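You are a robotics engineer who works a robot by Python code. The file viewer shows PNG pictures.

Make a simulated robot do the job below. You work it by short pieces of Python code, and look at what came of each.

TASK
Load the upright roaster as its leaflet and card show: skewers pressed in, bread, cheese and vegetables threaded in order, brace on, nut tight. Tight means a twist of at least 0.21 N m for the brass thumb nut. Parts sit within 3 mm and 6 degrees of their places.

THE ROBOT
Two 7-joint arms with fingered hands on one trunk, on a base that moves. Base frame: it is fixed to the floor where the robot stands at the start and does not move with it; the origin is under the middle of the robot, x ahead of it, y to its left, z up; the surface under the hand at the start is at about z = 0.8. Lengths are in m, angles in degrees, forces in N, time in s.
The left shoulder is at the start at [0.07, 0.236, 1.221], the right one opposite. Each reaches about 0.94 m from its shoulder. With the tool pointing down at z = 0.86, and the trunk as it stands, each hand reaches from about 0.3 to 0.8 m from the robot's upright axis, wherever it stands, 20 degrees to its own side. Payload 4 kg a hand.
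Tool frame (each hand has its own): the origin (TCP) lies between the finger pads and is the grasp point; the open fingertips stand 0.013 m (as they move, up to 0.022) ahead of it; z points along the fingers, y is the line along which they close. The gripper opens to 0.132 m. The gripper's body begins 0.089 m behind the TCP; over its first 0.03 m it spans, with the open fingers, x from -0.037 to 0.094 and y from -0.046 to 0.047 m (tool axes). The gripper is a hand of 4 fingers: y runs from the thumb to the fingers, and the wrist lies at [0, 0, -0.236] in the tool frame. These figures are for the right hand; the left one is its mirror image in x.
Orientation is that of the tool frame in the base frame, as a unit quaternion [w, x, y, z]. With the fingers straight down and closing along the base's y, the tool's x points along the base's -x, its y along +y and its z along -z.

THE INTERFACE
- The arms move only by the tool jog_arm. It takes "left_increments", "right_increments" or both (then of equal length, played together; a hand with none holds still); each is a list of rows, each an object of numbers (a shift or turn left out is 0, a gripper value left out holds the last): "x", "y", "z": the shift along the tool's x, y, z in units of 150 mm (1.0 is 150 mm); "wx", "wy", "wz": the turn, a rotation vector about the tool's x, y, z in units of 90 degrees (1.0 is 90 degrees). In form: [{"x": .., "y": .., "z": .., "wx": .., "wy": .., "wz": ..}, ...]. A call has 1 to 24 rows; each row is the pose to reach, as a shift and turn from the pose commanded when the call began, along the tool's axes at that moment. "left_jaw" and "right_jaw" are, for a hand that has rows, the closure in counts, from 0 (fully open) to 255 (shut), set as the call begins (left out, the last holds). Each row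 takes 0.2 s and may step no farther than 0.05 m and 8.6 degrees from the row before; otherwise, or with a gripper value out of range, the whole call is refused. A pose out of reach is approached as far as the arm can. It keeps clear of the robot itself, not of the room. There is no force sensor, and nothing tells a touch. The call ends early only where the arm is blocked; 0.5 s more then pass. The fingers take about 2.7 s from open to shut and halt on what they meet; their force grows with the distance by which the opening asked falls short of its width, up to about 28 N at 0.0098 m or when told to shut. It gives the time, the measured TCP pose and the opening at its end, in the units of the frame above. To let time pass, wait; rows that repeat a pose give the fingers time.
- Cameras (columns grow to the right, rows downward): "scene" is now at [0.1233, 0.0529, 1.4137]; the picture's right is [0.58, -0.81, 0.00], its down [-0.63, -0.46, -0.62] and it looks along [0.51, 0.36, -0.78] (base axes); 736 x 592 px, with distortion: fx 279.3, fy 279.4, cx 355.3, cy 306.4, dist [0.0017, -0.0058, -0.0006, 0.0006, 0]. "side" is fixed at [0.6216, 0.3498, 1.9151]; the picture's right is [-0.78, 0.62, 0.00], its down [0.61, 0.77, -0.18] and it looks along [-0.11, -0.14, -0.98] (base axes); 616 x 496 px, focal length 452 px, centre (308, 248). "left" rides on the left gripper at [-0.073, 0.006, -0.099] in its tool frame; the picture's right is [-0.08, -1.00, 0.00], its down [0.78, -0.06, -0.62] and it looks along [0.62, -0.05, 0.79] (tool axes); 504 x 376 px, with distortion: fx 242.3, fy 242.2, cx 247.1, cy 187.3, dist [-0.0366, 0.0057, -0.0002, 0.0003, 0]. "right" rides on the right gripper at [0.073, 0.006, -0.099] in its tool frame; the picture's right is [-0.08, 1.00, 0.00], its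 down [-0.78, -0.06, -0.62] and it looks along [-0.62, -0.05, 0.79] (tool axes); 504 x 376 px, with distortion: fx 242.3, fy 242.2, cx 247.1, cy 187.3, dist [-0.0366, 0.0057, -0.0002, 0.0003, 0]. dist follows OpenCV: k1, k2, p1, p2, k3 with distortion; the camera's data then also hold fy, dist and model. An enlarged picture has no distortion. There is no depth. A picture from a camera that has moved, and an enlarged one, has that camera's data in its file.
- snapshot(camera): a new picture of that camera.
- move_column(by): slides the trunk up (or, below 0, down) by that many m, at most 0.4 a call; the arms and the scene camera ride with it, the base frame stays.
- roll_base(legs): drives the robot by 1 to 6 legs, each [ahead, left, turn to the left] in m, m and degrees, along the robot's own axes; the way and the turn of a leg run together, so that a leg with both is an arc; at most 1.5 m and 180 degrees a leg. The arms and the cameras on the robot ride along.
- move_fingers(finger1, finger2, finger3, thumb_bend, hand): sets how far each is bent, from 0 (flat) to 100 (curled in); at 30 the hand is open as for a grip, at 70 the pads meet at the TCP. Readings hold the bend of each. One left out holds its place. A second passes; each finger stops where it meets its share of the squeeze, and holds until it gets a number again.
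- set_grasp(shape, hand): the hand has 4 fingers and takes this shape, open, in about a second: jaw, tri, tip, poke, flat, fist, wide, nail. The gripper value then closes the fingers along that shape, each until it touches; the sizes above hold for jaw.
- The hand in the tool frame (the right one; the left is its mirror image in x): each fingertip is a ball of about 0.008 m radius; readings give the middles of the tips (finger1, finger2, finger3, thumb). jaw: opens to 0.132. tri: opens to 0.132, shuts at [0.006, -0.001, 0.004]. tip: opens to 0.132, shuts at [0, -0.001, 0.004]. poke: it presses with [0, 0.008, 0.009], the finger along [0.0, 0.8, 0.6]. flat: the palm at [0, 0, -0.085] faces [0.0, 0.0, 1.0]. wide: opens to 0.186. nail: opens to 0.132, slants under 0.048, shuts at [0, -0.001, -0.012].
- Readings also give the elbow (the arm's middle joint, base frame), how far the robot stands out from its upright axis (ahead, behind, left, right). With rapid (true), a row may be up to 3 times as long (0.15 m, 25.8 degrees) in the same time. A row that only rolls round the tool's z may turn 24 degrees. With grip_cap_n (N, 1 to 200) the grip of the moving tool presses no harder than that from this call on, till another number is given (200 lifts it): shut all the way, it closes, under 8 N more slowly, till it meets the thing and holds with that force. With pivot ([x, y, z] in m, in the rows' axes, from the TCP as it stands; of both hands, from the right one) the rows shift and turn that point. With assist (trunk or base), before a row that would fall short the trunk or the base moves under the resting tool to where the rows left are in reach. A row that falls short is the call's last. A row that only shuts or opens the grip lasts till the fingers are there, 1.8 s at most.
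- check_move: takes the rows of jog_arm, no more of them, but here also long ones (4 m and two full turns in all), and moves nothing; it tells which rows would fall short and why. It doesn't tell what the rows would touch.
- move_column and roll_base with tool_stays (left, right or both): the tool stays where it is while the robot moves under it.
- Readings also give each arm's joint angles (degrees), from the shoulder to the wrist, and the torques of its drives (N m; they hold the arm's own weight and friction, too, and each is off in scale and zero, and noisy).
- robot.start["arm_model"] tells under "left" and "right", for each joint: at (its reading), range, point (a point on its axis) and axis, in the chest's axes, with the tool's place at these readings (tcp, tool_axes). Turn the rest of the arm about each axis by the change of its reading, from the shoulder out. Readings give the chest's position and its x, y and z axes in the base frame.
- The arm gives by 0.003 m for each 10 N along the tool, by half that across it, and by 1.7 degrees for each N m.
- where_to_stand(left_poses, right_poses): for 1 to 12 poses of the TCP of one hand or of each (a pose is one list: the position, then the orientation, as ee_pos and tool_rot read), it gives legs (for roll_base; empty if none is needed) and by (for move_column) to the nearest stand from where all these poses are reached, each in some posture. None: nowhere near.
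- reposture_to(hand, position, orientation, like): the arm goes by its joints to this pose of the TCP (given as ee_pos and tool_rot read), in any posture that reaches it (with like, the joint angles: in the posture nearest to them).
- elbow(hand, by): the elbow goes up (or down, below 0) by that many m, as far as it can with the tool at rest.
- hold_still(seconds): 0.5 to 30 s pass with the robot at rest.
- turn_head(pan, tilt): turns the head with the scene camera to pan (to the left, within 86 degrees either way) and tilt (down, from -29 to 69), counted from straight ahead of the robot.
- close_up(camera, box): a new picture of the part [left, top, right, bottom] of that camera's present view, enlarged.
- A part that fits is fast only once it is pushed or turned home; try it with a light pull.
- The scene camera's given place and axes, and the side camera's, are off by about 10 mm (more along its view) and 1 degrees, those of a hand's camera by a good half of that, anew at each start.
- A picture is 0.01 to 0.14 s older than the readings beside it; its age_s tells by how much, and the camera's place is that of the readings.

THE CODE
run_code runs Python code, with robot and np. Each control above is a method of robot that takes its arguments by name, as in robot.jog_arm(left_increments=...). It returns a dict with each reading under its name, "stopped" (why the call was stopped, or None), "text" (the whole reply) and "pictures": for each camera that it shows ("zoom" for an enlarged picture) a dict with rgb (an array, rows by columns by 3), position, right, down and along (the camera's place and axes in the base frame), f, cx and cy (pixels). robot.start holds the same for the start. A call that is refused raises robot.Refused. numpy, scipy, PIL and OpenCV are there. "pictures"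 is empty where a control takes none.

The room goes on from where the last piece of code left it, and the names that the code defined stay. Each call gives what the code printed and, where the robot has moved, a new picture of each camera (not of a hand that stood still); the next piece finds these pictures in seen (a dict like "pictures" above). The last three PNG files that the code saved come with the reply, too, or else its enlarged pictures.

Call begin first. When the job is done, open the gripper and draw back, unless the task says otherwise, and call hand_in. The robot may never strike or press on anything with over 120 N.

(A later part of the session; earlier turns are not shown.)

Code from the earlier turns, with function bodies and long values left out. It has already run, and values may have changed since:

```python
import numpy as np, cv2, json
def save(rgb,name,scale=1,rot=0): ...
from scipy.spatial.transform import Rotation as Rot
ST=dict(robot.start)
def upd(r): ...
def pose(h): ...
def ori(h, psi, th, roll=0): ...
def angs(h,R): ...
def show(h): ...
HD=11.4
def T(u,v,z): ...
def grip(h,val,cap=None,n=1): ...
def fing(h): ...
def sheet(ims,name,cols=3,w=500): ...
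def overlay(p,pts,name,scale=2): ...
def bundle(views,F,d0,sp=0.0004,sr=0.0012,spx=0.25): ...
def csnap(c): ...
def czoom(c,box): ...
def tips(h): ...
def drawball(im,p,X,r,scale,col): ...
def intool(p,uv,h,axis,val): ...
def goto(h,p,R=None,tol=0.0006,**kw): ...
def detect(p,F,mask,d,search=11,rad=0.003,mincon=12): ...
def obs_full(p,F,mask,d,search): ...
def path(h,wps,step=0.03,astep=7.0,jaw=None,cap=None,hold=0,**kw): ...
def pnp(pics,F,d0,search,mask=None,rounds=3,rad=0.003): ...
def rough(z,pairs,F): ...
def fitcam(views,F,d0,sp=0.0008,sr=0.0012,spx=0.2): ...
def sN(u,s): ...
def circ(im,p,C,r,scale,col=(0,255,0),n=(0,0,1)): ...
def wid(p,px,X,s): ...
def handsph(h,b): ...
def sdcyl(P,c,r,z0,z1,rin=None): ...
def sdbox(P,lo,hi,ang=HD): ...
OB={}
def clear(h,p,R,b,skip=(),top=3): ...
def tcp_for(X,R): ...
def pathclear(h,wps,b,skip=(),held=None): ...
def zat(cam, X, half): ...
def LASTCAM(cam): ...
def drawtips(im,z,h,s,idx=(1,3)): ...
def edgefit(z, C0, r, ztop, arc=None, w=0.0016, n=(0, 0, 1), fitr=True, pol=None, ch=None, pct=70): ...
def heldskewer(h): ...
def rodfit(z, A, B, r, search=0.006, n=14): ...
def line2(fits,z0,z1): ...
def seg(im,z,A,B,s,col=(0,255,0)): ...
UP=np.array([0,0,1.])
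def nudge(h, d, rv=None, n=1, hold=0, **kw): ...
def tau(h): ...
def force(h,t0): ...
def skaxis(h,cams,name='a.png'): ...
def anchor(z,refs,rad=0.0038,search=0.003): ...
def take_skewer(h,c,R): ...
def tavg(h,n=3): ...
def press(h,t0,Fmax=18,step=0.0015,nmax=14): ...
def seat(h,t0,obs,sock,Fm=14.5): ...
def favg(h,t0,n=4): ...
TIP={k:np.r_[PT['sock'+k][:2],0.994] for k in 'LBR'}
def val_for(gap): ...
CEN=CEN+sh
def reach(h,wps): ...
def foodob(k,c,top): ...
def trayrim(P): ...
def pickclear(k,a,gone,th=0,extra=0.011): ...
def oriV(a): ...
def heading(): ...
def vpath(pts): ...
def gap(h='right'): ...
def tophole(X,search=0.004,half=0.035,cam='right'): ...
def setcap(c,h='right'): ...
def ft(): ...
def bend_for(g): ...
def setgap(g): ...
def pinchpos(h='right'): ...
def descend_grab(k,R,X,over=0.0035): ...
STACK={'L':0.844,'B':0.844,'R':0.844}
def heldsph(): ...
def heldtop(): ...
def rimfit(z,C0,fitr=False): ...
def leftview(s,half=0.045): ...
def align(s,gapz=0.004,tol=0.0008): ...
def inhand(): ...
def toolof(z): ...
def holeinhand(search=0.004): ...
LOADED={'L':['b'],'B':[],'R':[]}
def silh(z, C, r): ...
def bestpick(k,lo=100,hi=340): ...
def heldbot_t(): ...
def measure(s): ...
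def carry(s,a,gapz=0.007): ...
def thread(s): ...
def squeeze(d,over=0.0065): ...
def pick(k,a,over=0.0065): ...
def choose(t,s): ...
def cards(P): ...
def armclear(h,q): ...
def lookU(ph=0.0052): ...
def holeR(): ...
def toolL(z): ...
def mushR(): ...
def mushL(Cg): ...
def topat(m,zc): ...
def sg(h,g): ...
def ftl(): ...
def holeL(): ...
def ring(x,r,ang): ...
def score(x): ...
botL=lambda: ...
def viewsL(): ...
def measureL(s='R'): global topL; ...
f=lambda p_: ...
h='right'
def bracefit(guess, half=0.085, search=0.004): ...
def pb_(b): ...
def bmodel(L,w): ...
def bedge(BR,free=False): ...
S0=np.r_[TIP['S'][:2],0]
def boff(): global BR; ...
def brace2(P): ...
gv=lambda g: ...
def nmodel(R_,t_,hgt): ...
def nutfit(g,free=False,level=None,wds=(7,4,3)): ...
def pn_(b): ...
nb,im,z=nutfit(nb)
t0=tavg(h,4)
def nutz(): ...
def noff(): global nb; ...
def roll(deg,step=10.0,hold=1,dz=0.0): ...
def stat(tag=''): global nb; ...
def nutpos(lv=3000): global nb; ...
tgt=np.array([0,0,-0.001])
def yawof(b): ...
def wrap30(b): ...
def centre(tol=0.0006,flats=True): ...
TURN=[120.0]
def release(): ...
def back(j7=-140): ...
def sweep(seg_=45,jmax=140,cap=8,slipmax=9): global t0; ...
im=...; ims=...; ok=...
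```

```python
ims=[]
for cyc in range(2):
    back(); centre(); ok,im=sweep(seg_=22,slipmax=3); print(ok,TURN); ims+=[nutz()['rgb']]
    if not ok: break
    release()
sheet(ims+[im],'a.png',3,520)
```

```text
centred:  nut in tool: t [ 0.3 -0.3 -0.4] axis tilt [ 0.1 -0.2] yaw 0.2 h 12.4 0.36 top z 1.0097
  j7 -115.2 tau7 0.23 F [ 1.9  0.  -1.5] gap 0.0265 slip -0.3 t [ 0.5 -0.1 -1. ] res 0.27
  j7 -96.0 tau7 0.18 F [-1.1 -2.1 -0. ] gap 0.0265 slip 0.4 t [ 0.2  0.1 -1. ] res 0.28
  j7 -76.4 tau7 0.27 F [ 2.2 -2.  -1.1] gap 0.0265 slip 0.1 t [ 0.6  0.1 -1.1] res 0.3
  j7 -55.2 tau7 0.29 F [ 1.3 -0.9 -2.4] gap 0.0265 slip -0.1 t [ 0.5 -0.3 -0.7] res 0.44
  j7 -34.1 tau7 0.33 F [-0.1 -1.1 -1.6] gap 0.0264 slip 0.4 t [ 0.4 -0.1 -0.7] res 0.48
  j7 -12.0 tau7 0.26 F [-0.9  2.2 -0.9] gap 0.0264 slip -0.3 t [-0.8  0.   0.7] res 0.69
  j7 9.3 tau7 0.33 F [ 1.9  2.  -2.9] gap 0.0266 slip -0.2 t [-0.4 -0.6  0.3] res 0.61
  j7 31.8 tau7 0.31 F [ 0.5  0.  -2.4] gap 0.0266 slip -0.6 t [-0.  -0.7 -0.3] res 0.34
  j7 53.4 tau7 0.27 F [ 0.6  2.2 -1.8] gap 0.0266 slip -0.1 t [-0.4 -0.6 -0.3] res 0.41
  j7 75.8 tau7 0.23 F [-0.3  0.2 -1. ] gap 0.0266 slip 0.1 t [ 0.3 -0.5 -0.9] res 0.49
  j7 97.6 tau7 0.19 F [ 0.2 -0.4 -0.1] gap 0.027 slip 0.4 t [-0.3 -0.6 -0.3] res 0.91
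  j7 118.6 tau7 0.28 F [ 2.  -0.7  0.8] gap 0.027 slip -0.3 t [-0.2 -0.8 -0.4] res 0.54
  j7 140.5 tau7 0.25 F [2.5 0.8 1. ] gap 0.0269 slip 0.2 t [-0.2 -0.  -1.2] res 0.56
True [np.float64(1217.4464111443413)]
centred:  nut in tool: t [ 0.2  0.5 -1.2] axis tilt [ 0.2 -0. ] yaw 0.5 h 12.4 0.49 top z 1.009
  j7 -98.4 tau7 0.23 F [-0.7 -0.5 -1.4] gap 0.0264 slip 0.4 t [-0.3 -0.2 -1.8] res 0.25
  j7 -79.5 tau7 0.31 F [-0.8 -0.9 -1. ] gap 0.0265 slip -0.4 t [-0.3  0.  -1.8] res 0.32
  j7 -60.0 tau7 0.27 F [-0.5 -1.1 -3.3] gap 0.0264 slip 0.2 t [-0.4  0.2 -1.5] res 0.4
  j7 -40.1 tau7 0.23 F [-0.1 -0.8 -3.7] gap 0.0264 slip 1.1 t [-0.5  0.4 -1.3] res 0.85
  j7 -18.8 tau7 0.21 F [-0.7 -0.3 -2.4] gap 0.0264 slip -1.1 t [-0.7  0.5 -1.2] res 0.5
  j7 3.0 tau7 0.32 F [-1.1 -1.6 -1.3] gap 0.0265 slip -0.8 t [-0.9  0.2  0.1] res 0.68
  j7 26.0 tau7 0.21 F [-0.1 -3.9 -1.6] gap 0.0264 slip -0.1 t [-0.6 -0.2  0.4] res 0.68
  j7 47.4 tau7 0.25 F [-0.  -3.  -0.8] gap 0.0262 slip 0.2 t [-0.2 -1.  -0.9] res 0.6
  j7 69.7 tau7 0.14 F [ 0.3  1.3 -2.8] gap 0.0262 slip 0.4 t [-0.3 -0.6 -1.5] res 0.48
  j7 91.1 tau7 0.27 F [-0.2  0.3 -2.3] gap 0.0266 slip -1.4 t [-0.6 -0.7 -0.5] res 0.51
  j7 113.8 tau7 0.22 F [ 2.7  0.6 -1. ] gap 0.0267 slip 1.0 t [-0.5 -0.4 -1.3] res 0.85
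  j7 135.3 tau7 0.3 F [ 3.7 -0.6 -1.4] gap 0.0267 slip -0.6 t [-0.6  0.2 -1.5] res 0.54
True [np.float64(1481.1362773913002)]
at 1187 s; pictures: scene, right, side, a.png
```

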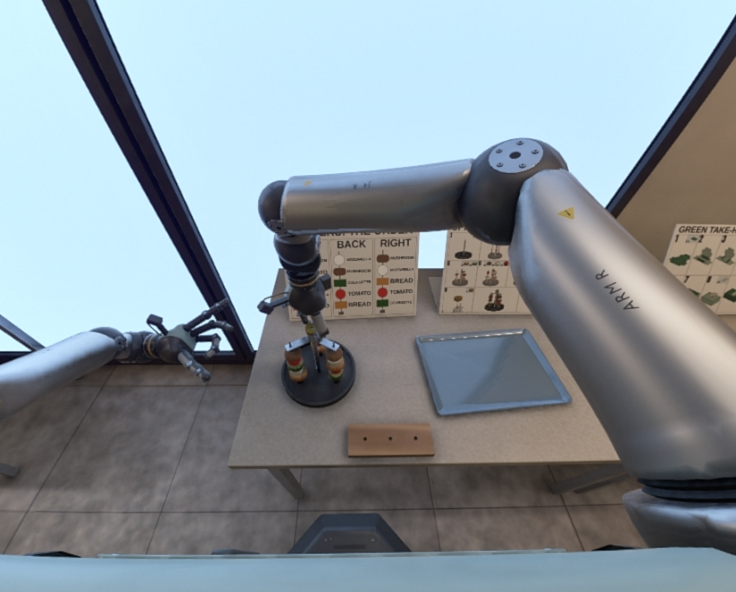

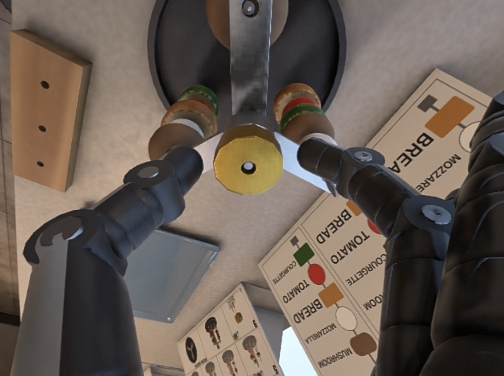

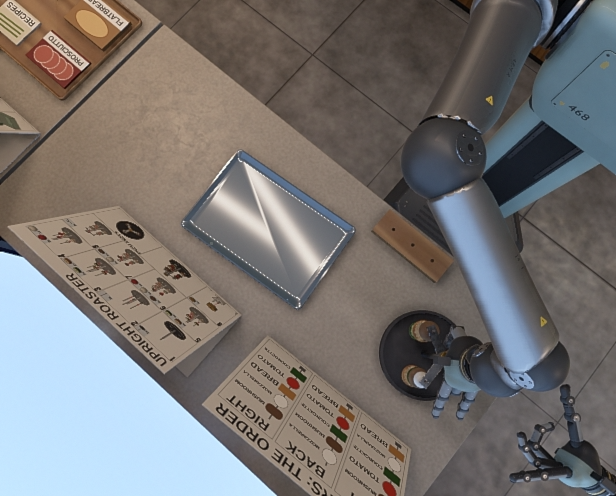

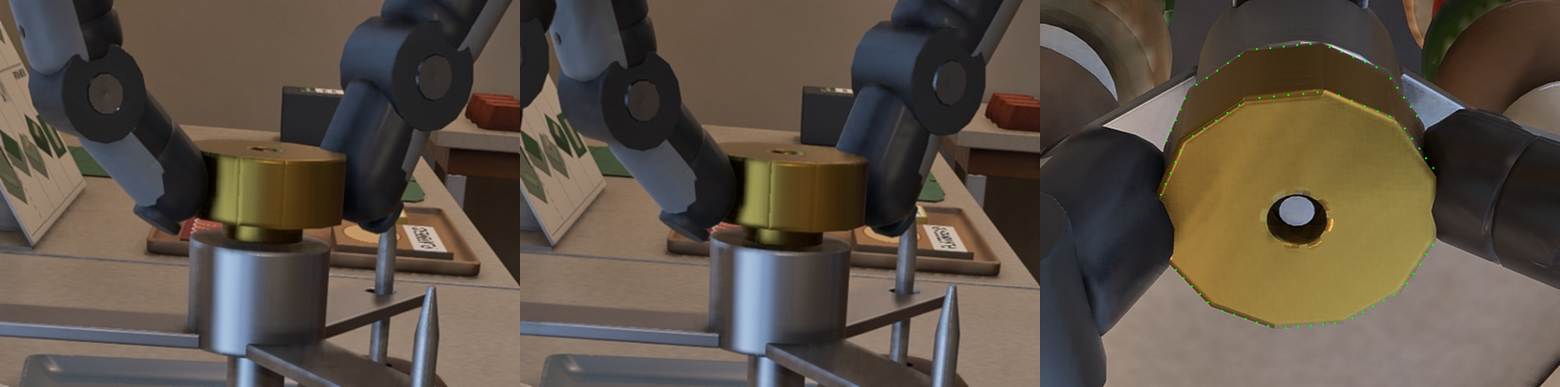

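```python
back(); centre(); a0=zat('left',S0+UP*0.997,0.02)['rgb']; ok,im=sweep(seg_=15,slipmax=3,jmax=130); print(ok,TURN)
sheet([a0,zat('left',S0+UP*0.997,0.02)['rgb'],im,zat('scene',S0+UP*0.95,0.06)['rgb']],'a.png',2,700)
```

```text
centred:  nut in tool: t [-0.   0.3 -1.4] axis tilt [-0.2  0.3] yaw -1.4 h 12.4 0.52 top z 1.0082
  j7 -112.1 tau7 0.29 F [-1.1  1.6 -3.2] gap 0.0264 slip -1.6 t [ 0.1  0.2 -1.3] res 0.35
  j7 -98.8 tau7 0.32 F [-1.2  1.6 -3.6] gap 0.0264 slip -1.0 t [ 0.   0.1 -1.2] res 0.33
  j7 -85.8 tau7 0.36 F [-2.1  2.3 -2.1] gap 0.0264 slip -1.2 t [-0.1  0.  -1.3] res 0.29
  j7 -72.9 tau7 0.51 F [-2.1  2.1 -2.3] gap 0.0265 slip -1.6 t [-0.4  0.1 -1.3] res 0.35
  j7 -59.2 tau7 0.37 F [ 4.7 -1.5 -2.7] gap 0.0265 slip -8.1 t [-3.3 -0.2 -0.7] res 0.44
False [np.float64(1542.5645591782024)]
at 1199 s; pictures: scene, right, side, a.png
```

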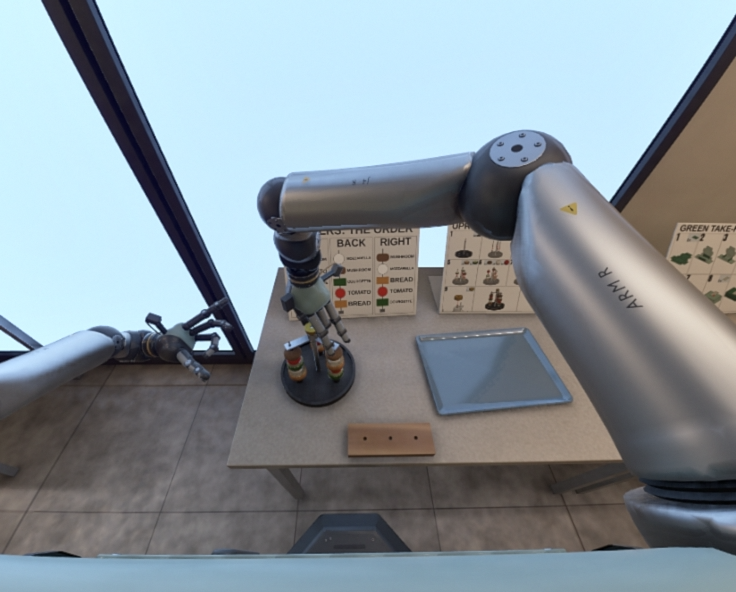

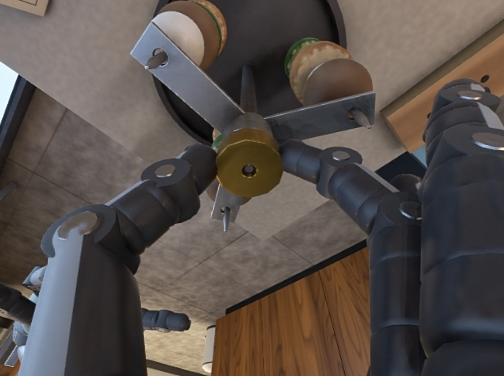

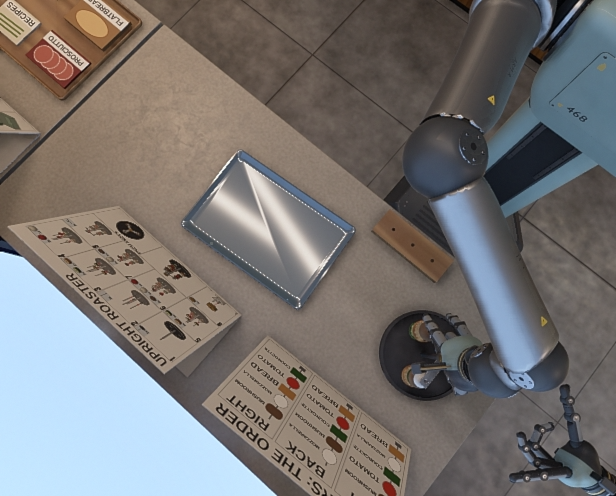

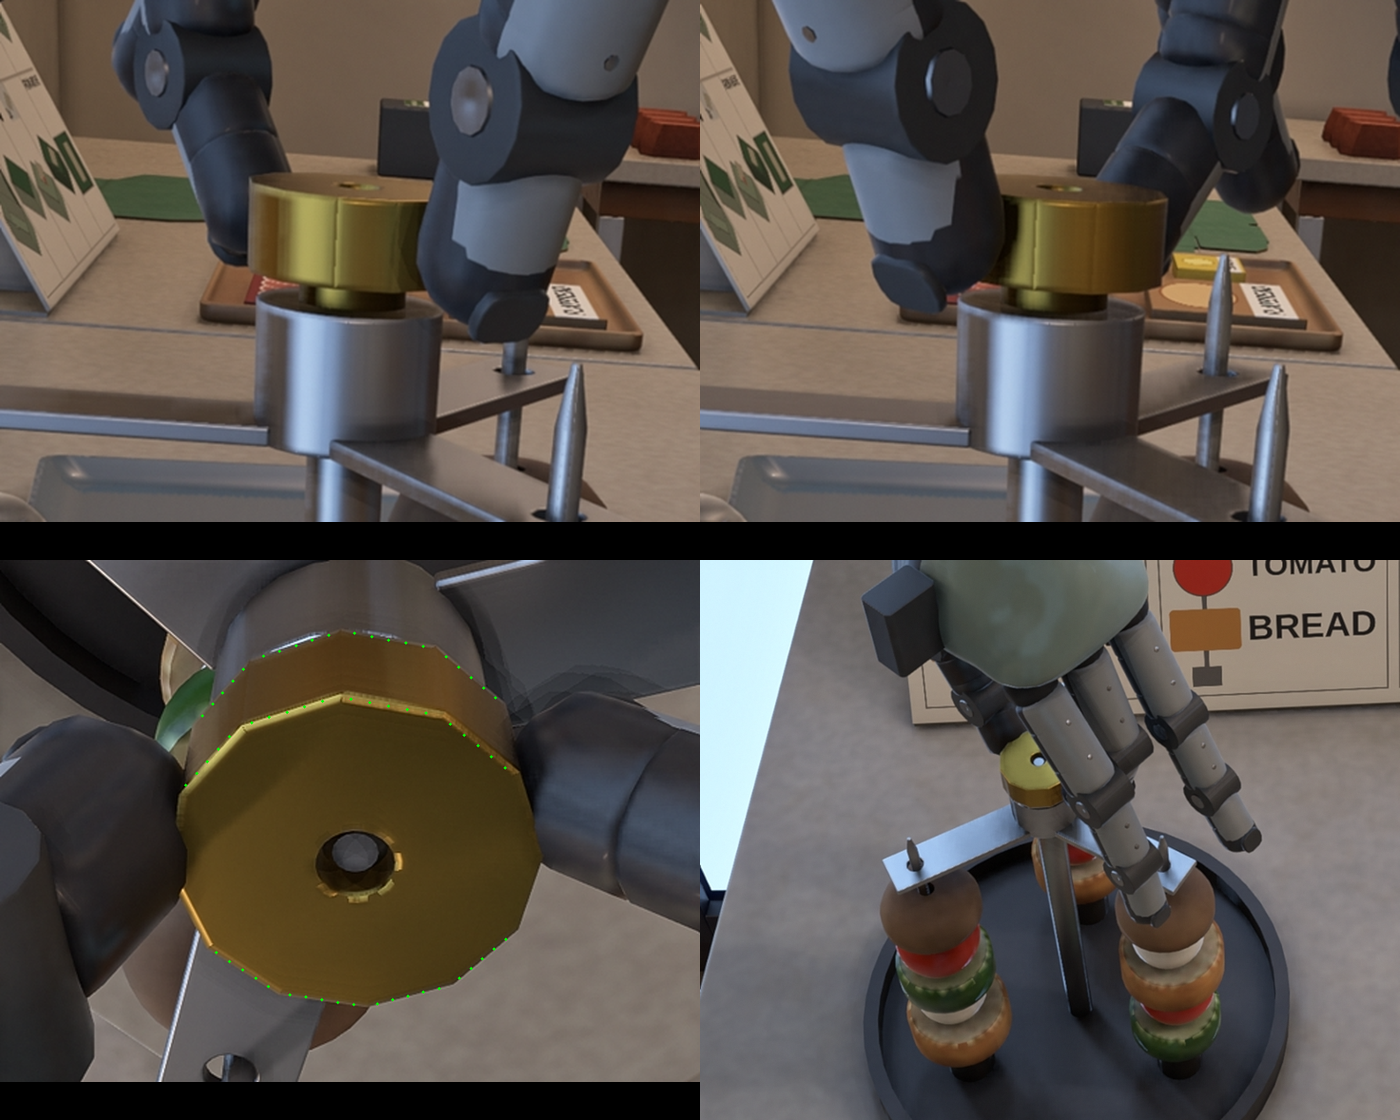

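```python
release(); centre(tol=0.0005)
def t7(n=16):
    o=[]
    for i in range(n): upd(robot.hold_still(seconds=0.5)); o.append(tau(h)[6])
    return np.mean(o),np.std(o)/np.sqrt(n)
b_open=t7(24); print('open baseline',np.round(b_open,3)); t0=tavg(h,2)
grip(h,gv(0.034),cap=18); grip(h,gv(0.018),cap=18); upd(robot.hold_still(seconds=0.8)); im=nutpos(); y0=ys=yawof(nb); pn_(nb); print('gripped',np.round(t7(),3),ST['right_finger_gap'])
LOG=[]
for i in range(4):
    roll(8,step=4,hold=2); im=nutpos(); y=yawof(nb); dy=(y-y0+15)%30-15; y0=y; TURN[0]+=8+dy; m_,s_=t7(); LOG.append((TURN[0],m_-b_open[0]))
    print(i,'twist',round(m_-b_open[0],3),'+-',round(s_,3),'lag',round(y-ys,1),'turn',round(TURN[0],1),'t',np.round(nb['t']*1e3,1),'F',np.round(force(h,t0),1),ST['right_finger_gap'])
    if m_-b_open[0]>0.31 or np.abs(nb['t'][:2]).max()>0.003: break
sheet([im,zat('left',S0+UP*0.997,0.02)['rgb']],'a.png',2,700)
```

```text
centred:  nut in tool: t [ 0.2  0.1 -1.3] axis tilt [-0.6  0.4] yaw 1.5 h 12.4 0.76 top z 1.007
open baseline [0.236 0.008]
  nut in tool: t [-0.3  0.4 -0.5] axis tilt [-1.5  1.2] yaw 1.5 h 12.4 0.64 top z 1.0058
gripped [0.174 0.016] 0.0265
0 twist 0.145 +- 0.01 lag -6.9 turn 1543.7 t [-0.3  0.1 -1.8] F [-1.   0.7 -1.7] 0.0263
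1 twist 0.229 +- 0.012 lag -13.9 turn 1544.7 t [-0.9 -0.2 -0.4] F [ 1.8  2.2 -2.1] 0.0253
2 twist 0.257 +- 0.009 lag -14.9 turn 1551.7 t [-0.8 -0.2 -0.3] F [-0.1 -0.8 -2.7] 0.0253
3 twist 0.3 +- 0.013 lag -15.6 turn 1558.9 t [-0.5 -0.2  0.1] F [-1.4 -0.3 -2.8] 0.0253
at 1263 s; pictures: scene, right, side, a.png
```

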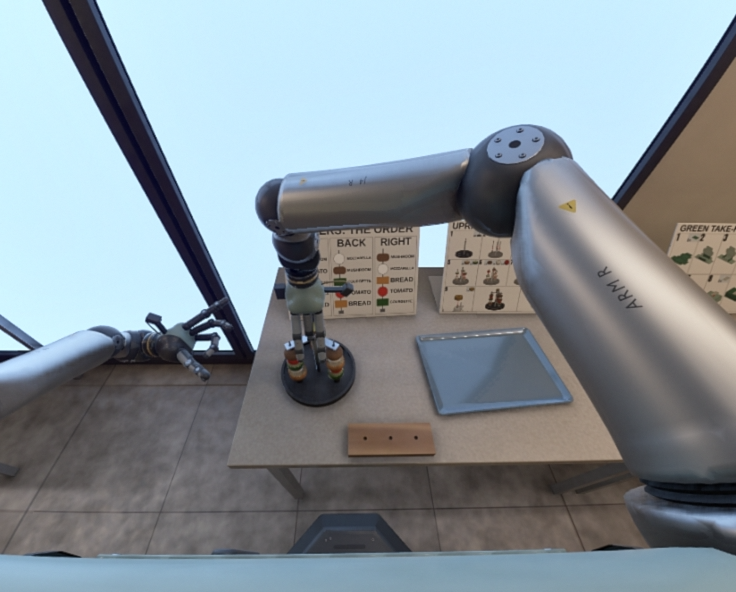

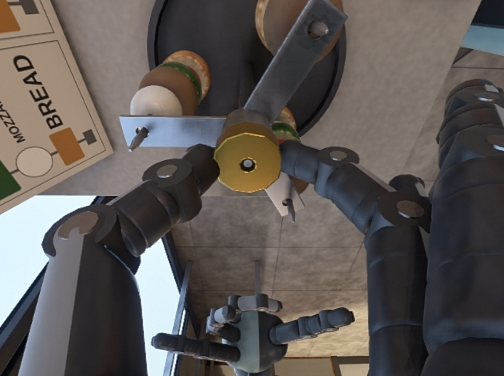

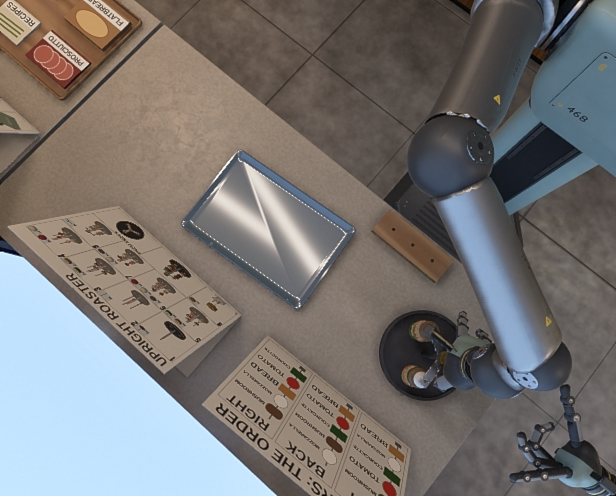

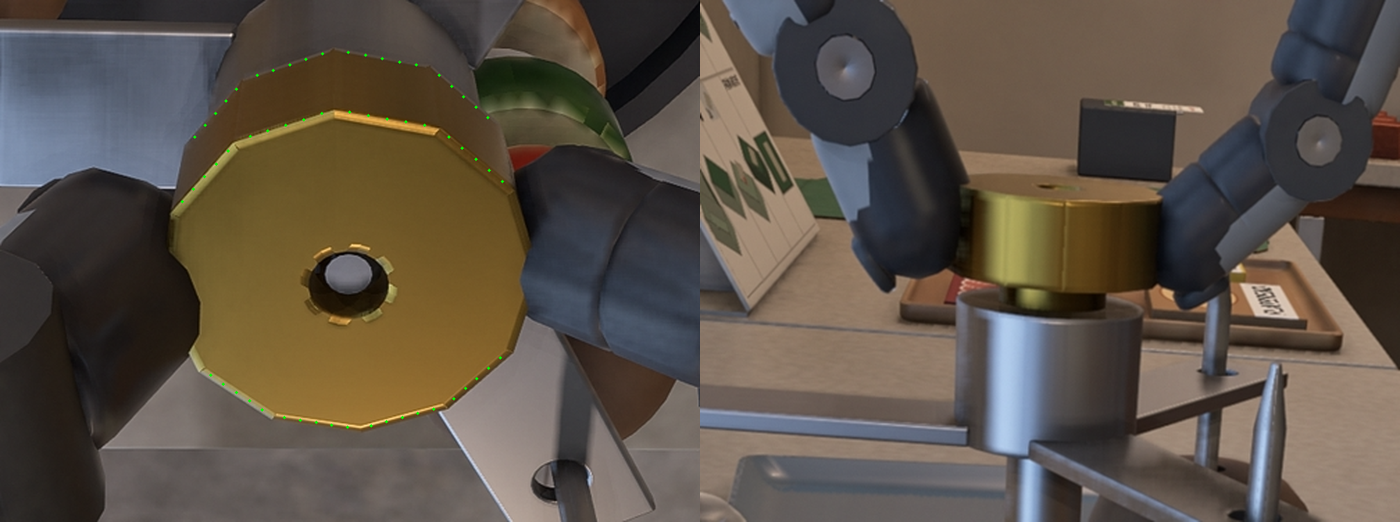

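```python
roll(8,step=4,hold=2); im=nutpos(); y=yawof(nb); dy=(y-y0+15)%30-15; y0=y; TURN[0]+=8+dy; m_,s_=t7(24)
print('twist',round(m_-b_open[0],3),'+-',round(s_,3),'lag',round(y-ys,1),'turn',round(TURN[0],1),'t',np.round(nb['t']*1e3,1),'F',np.round(force(h,t0),1))
wy=lambda b:np.degrees(np.arctan2(*(b['Rt']@b['R'])[[1,0],0])); w1=wy(nb); a1=zat('left',S0+UP*0.997,0.02)['rgb']
release(); b2=t7(24); im2=nutpos(); print('open again',np.round(b2,3),'=> twist',round(m_-b2[0],3),'nut yaw change on release',round((wy(nb)-w1+15)%30-15,1))
sheet([im,a1,im2,zat('left',S0+UP*0.997,0.02)['rgb']],'a.png',2,700)
```

```text
twist 0.296 +- 0.014 lag -17.7 turn 1564.9 t [-0.6 -0.4  0.5] F [-1.6 -0.5 -2.6]
open again [0.218 0.008] => twist 0.314 nut yaw change on release 0.8
at 1291 s; pictures: scene, right, side, a.png
```

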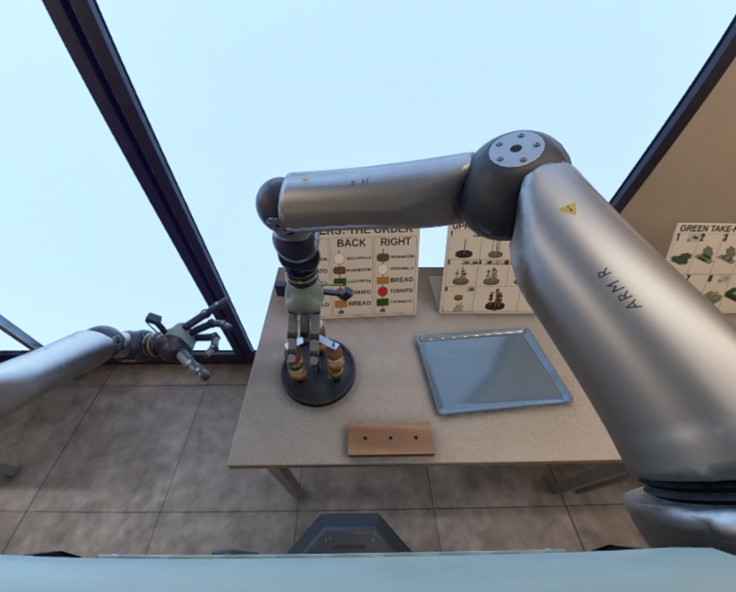

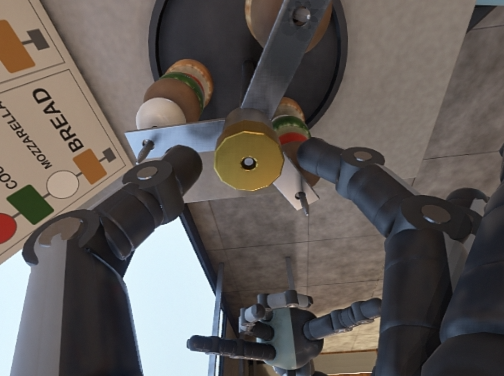

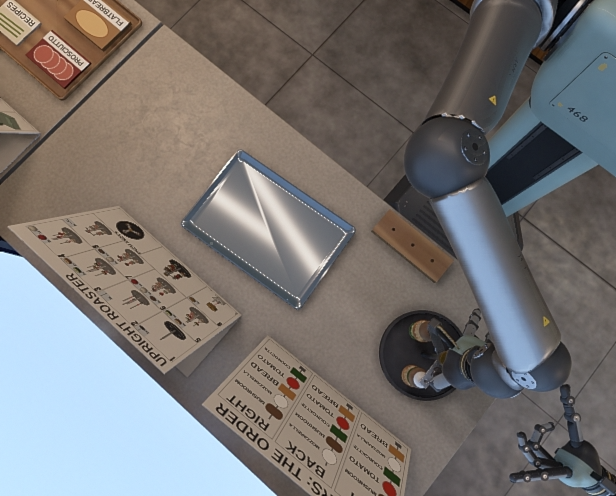

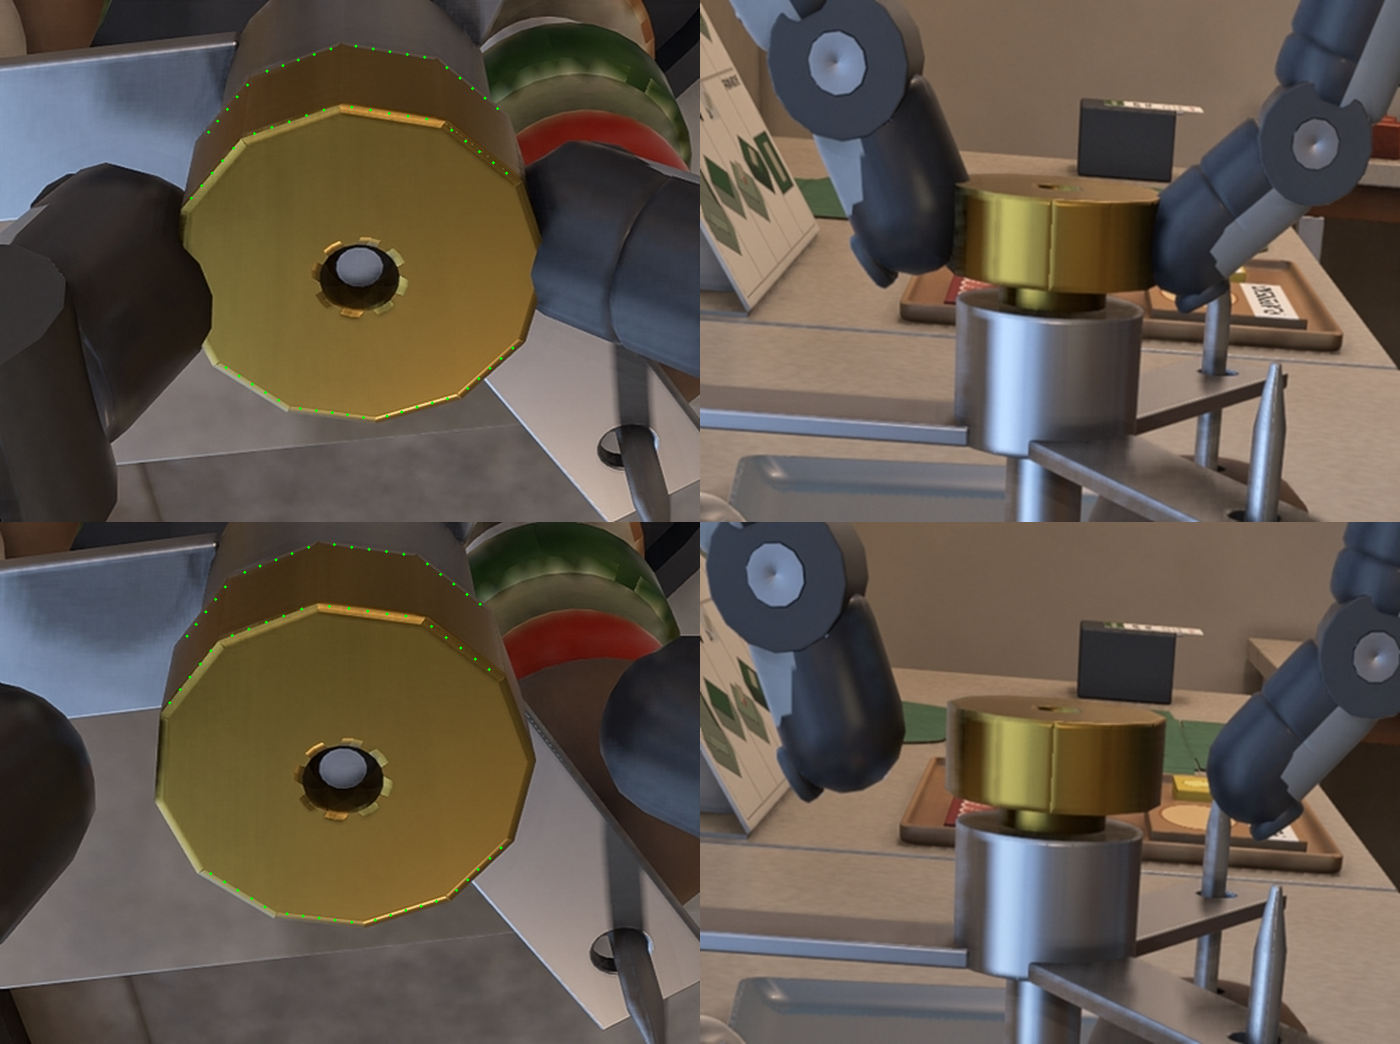

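```python
h='right'; upd(robot.hold_still(seconds=0.5)); show(h); fing(h)
def nutob(P):
    Q=P-S0; r=np.hypot(Q[:,0],Q[:,1]); return np.hypot(np.maximum(r-0.016,0),np.maximum(np.abs(P[:,2]-1.0)-0.008,0))
if ST['right_finger_gap']>0.040:
    nudge(h,UP*0.06,n=8,hold=1); OB['nut2']=nutob
    top=zat('right',S0+UP*0.98,0.10)['rgb']
    wps=vpath([(T(0.52,0.30,1.075),240),(T(0.50,0.20,1.06),215)])
    c,e=pathclear(h,wps,ST['right_bend']); ok=c>20 and reach(h,wps) and path(h,wps,hold=1); print(ok)
    Ro2=ori('right',HD+92,98)
    wps=[(T(0.52,0.21,1.04),ori('right',HD+150,30)),(T(0.53,0.22,1.02),ori('right',HD+110,70)),(T(0.54,0.23,0.98),Ro2)]
    c,e=pathclear(h,wps,ST['right_bend']); ok=ok and c>20 and reach(h,wps) and path(h,wps,hold=1); print(ok); show(h)
    save(top,'c.png',2)
    sheet([zat('left',S0+UP*0.91,0.15)['rgb'],zat('right',S0+UP*0.91,0.15)['rgb']],'a.png',2,800)
    save(zat('scene',S0+UP*0.90,0.13)['rgb'],'b.png',1.5)
```

```text
right [0.4452 0.5538 1.0081] (np.float64(-82.62), np.float64(-0.01), np.float64(0.16)) gap 0.0443 q [104.2, -6.8, -111.5, 73.3, -71.4, 19.9, -5.8] t 1291.3
tip gap 0.0443 [1.0, 57.0, 3.0, 57.0] [[0.0231, 0.1032, -0.0134], [0.0001, 0.0301, 0.0048], [-0.0232, 0.0999, -0.01], [0.0005, -0.0321, 0.0041]]
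clear [(48.5, 'nut2', 'th_2', 0), (63.3, 'skR', 'f2_2', 5)] ikerr 0.0 margin 14 elbow z 1.441
True
clear [(87.1, 'trayrim', 'block', 54), (107.4, 'brace2', 'f3_2', 15), (110.2, 'skR', 'f3_2', 10)] ikerr 0.0 margin 11 elbow z 1.135
True
right [0.4859 0.3305 0.9815] (np.float64(103.76), np.float64(97.8), np.float64(-0.04)) gap 0.0443 q [45.0, 43.7, -66.5, 63.2, -46.7, 74.7, 107.7] t 1303.1
at 1303 s; pictures: scene, right, side, c.png, a.png, b.png
```

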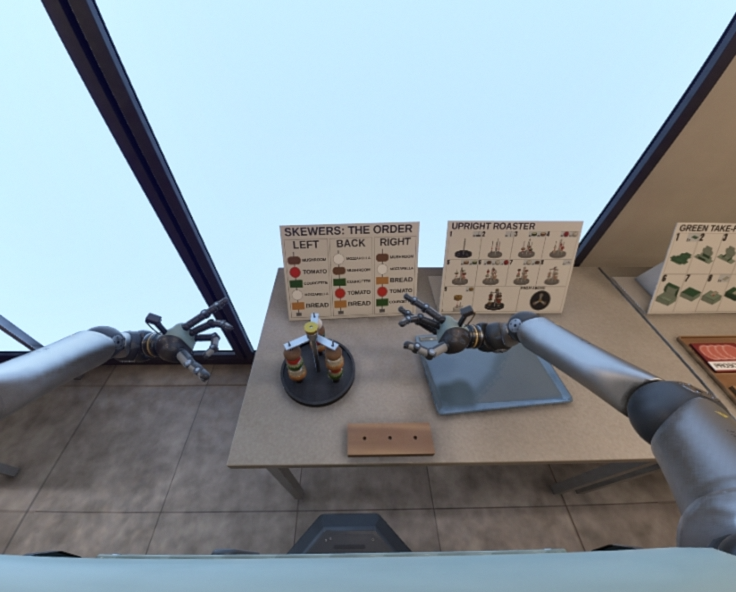

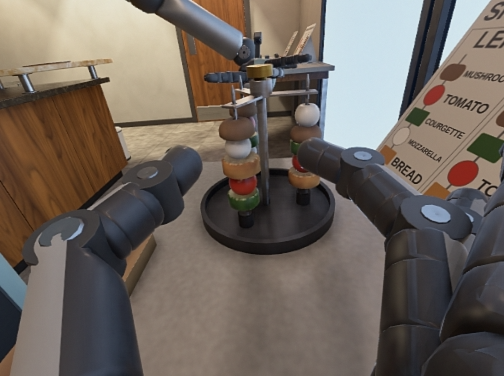

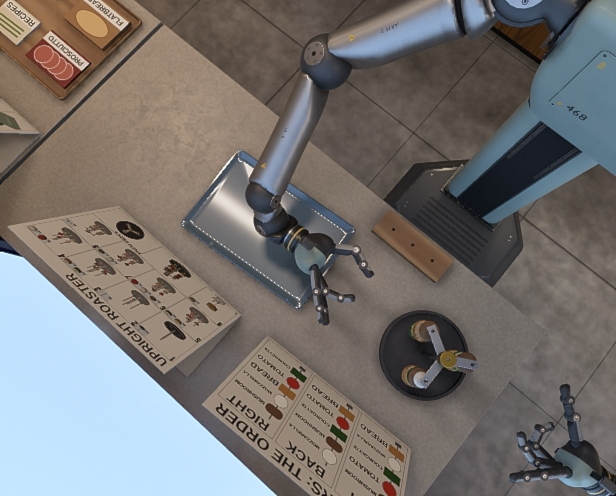

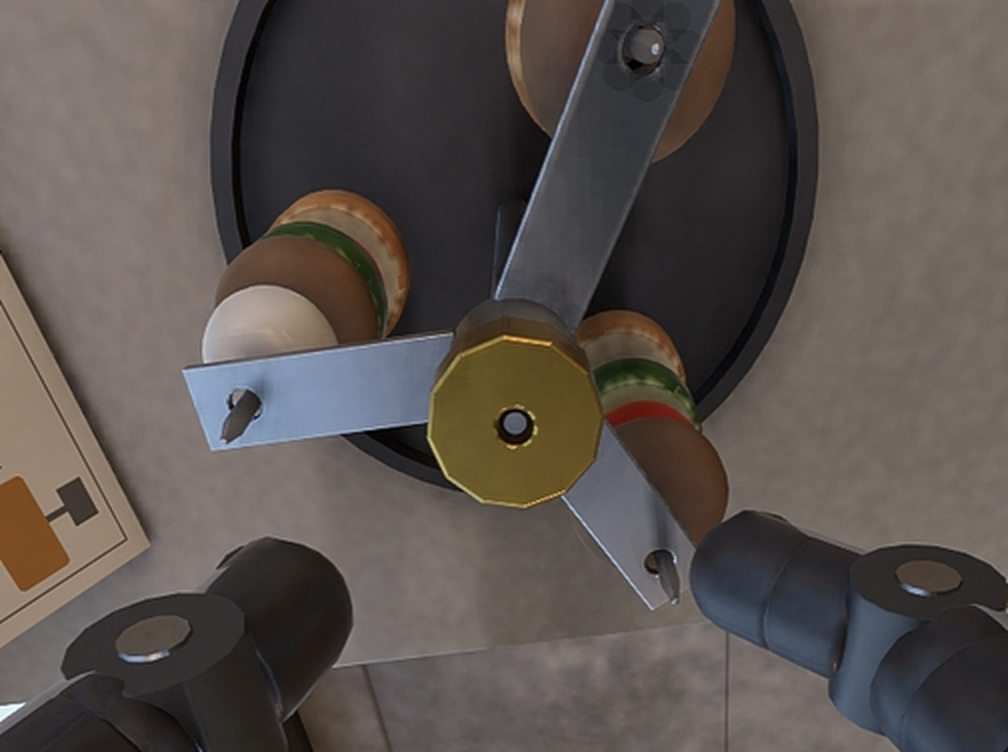

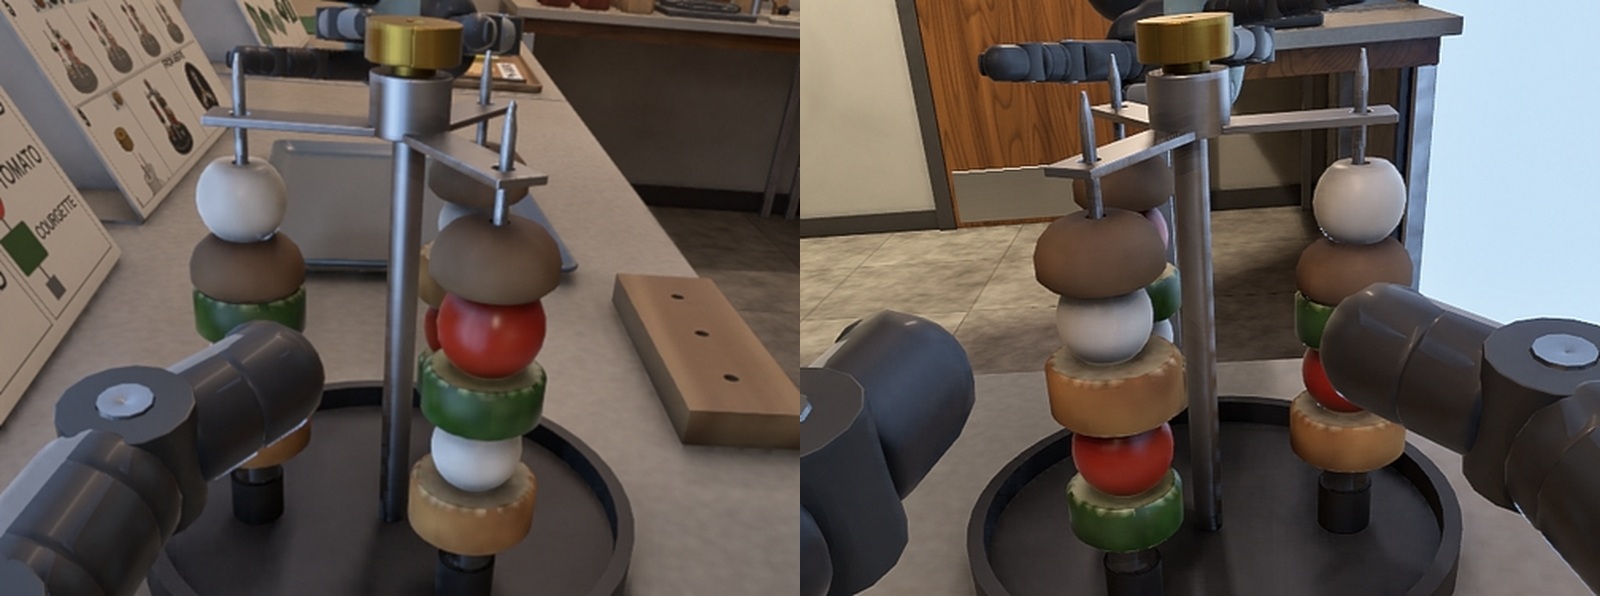

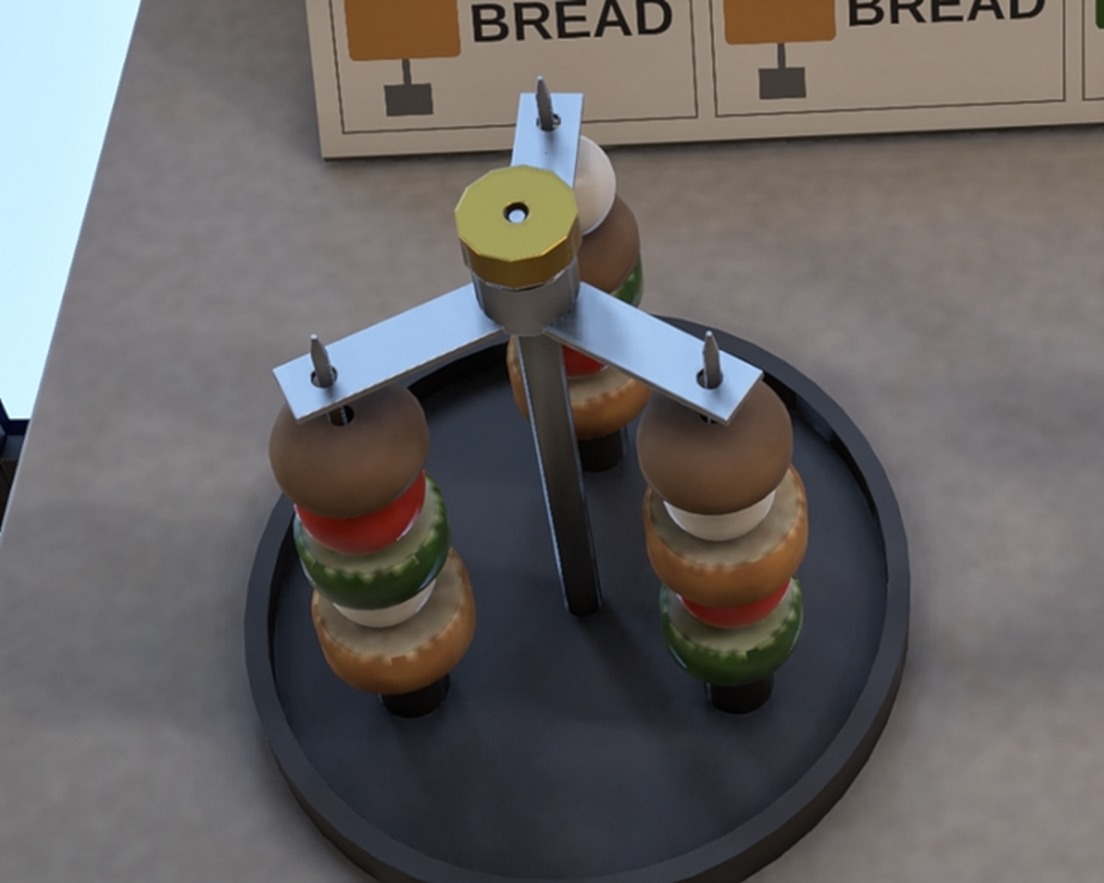

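```python
upd(robot.set_grasp(shape='jaw',hand='right')); setcap(200,'left'); upd(robot.set_grasp(shape='jaw',hand='left')); upd(robot.hold_still(seconds=1.5)); fing('right'); fing('left')
ims=[]
for cam in ('left','right'):
    z=zat(cam,S0+UP*0.975,0.085); im=overlay(z,{s:TIP[s] for s in 'LBR'},None,1.5)
    for s in 'LBR': circ(im,z,np.r_[TIP[s][:2],STACK[s]],0.004,1.5)
    circ(im,z,S0+UP*0.992,0.014,1.5); circ(im,z,S0+UP*1.008,0.016,1.5); ims.append(im)
for cam in ('left','right'):
    ims.append(zat(cam,S0+UP*0.845,0.09)['rgb'])
sheet(ims,'a.png',2,756)
zs=zat('scene',np.r_[CEN[:2],0.82],0.15); C_,rr,e=rimfit(zs,CEN); print('roaster centre shift mm',None if C_ is None else np.round((C_-CEN[:2])*1e3,1),e)
for hh_,p_ in (('right',T(0.48,0.12,1.08)),('left',T(0.48,0.72,1.06))):
    wps=[(p_,pose(hh_)[1])]; c,e=pathclear(hh_,wps,ST[hh_+'_bend'])
    if c>20 and reach(hh_,wps): path(hh_,wps,hold=1)
    show(hh_)
print(LOADED)
```

```text
jaw gap 0.1317 [30.0, 30.0, 30.0, 30.0] [[0.0235, 0.0736, 0.0047], [0.0, 0.0739, 0.005], [-0.0227, 0.0739, 0.0049], [0.0002, -0.075, 0.0035]]
jaw gap 0.1317 [30.0, 30.0, 30.0, 30.0] [[-0.0228, 0.0749, 0.0054], [-0.0004, 0.0731, 0.0052], [0.0233, 0.0732, 0.0057], [0.0006, -0.0764, 0.0043]]
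roaster centre shift mm [ 0.  -0.5] (109, 0.1)
clear [(96.5, 'tray', 'wrist', 0), (164.2, 'trayrim', 'wrist', 11)] ikerr 0.0 margin 30 elbow z 1.139
right [0.4491 0.214  1.0834] (np.float64(103.7), np.float64(97.75), np.float64(-0.11)) gap 0.1317 q [35.0, 64.1, -48.3, 82.4, -54.2, 77.5, 111.4] t 1308.9
clear [(129.9, 'brace2', 'f3_2', 0)] ikerr 0.0 margin 17 elbow z 1.182
left [0.3266 0.8008 1.0571] (np.float64(-80.34), np.float64(98.06), np.float64(-0.01)) gap 0.1317 q [53.2, 70.2, -82.3, 69.8, -32.5, 96.8, 118.0] t 1310.3
{'L': ['b', 'm', 'c', 't', 'u'], 'B': ['b', 't', 'c', 'u', 'm'], 'R': ['c', 't', 'b', 'm', 'u']}
at 1310 s; pictures: scene, right, left, side, a.png
```

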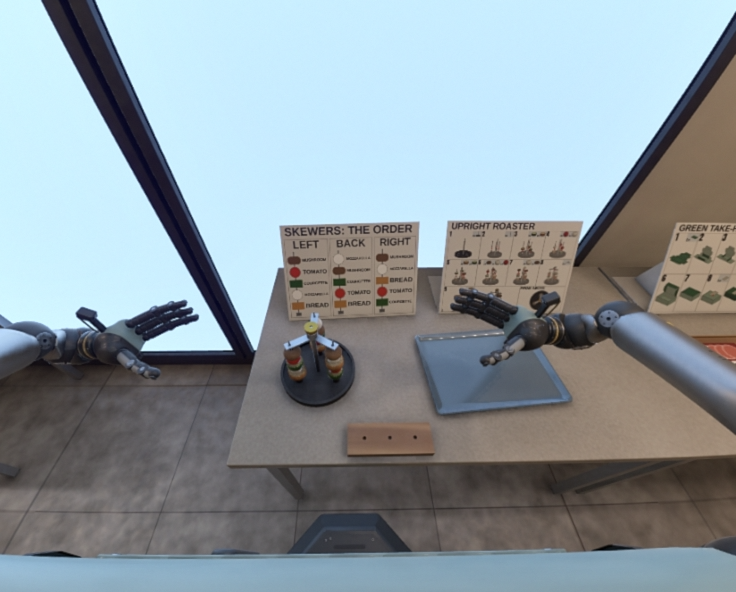

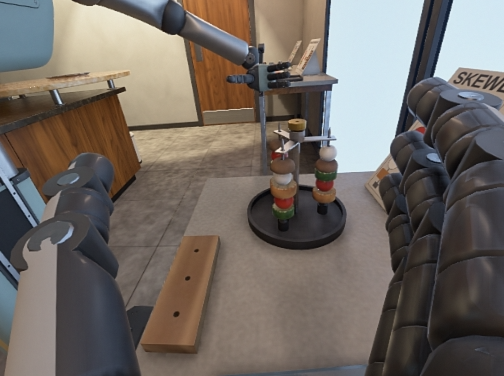

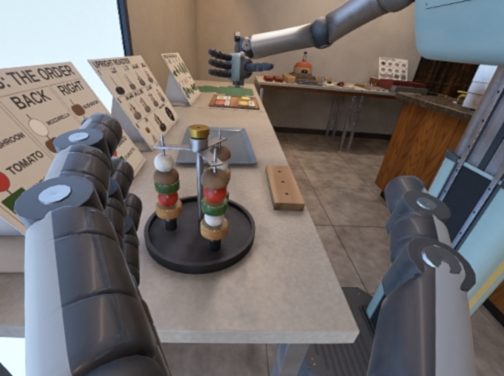

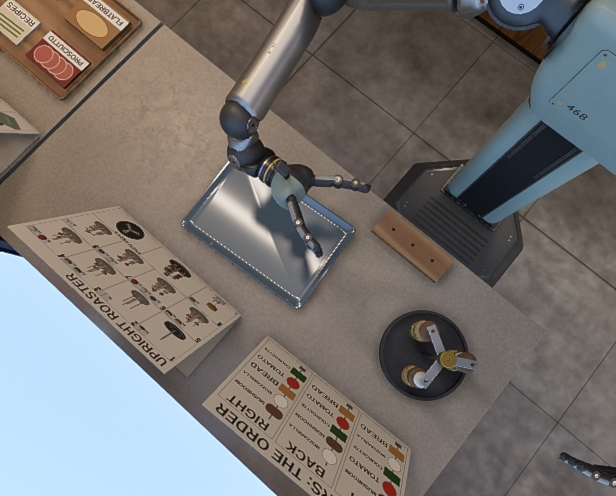

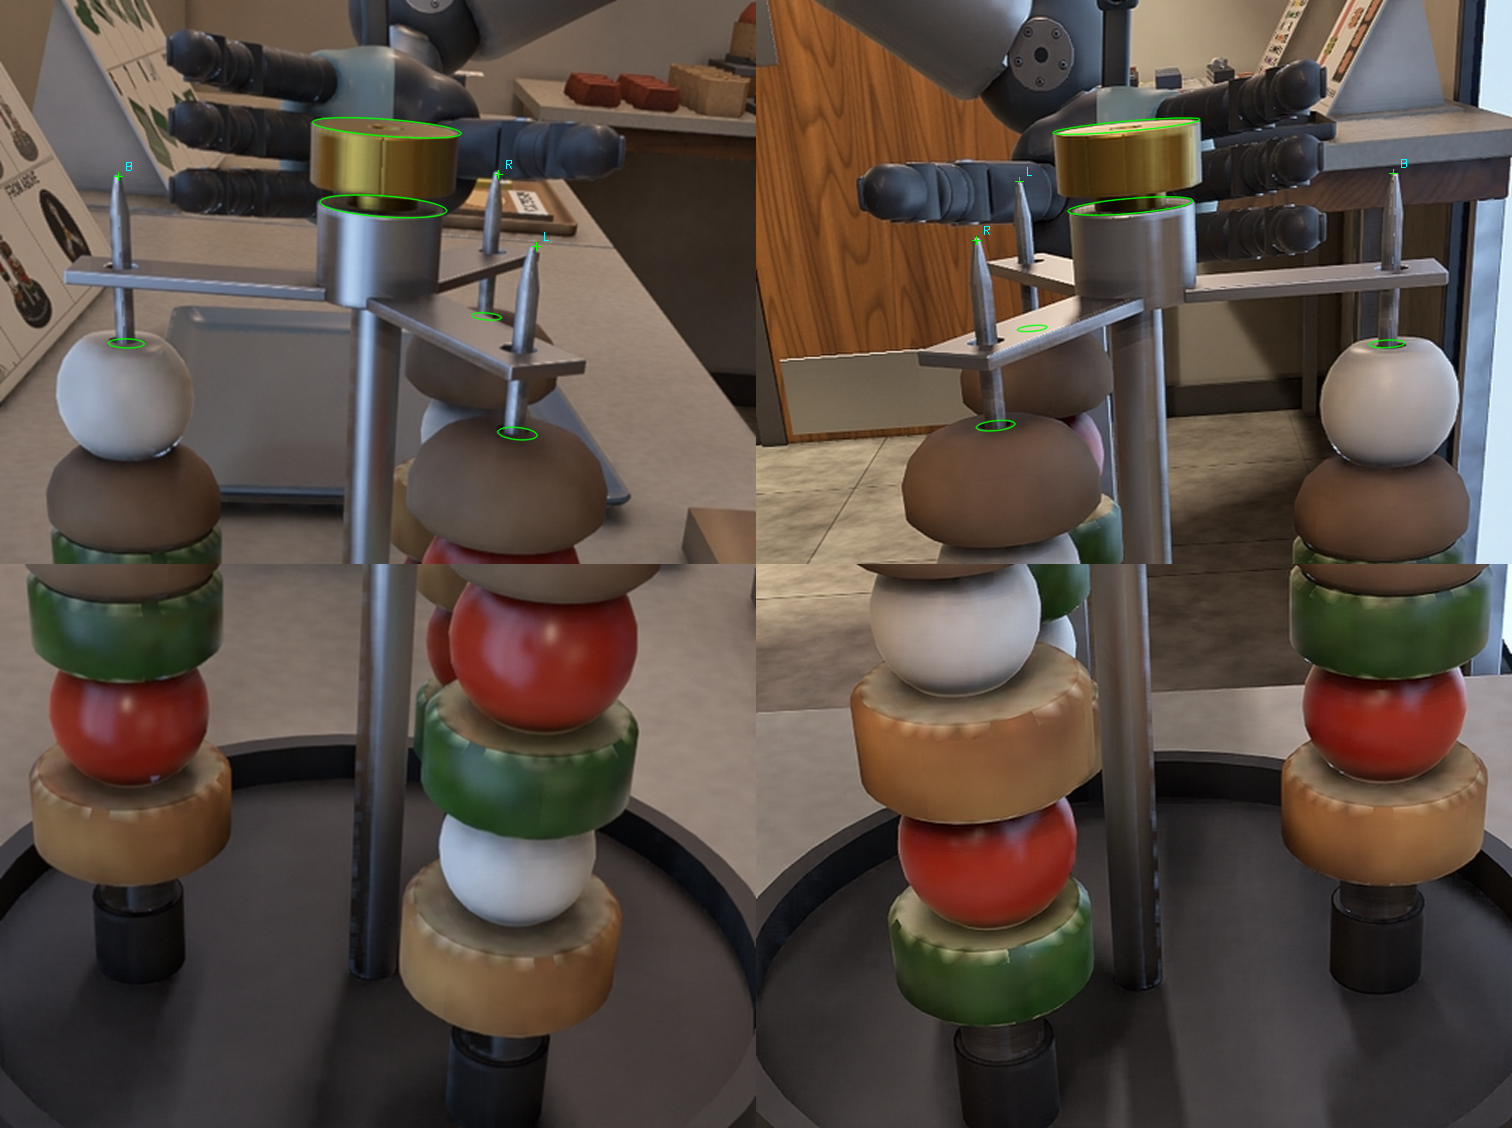

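Request:
hand_in()

```text
Handed in.
```

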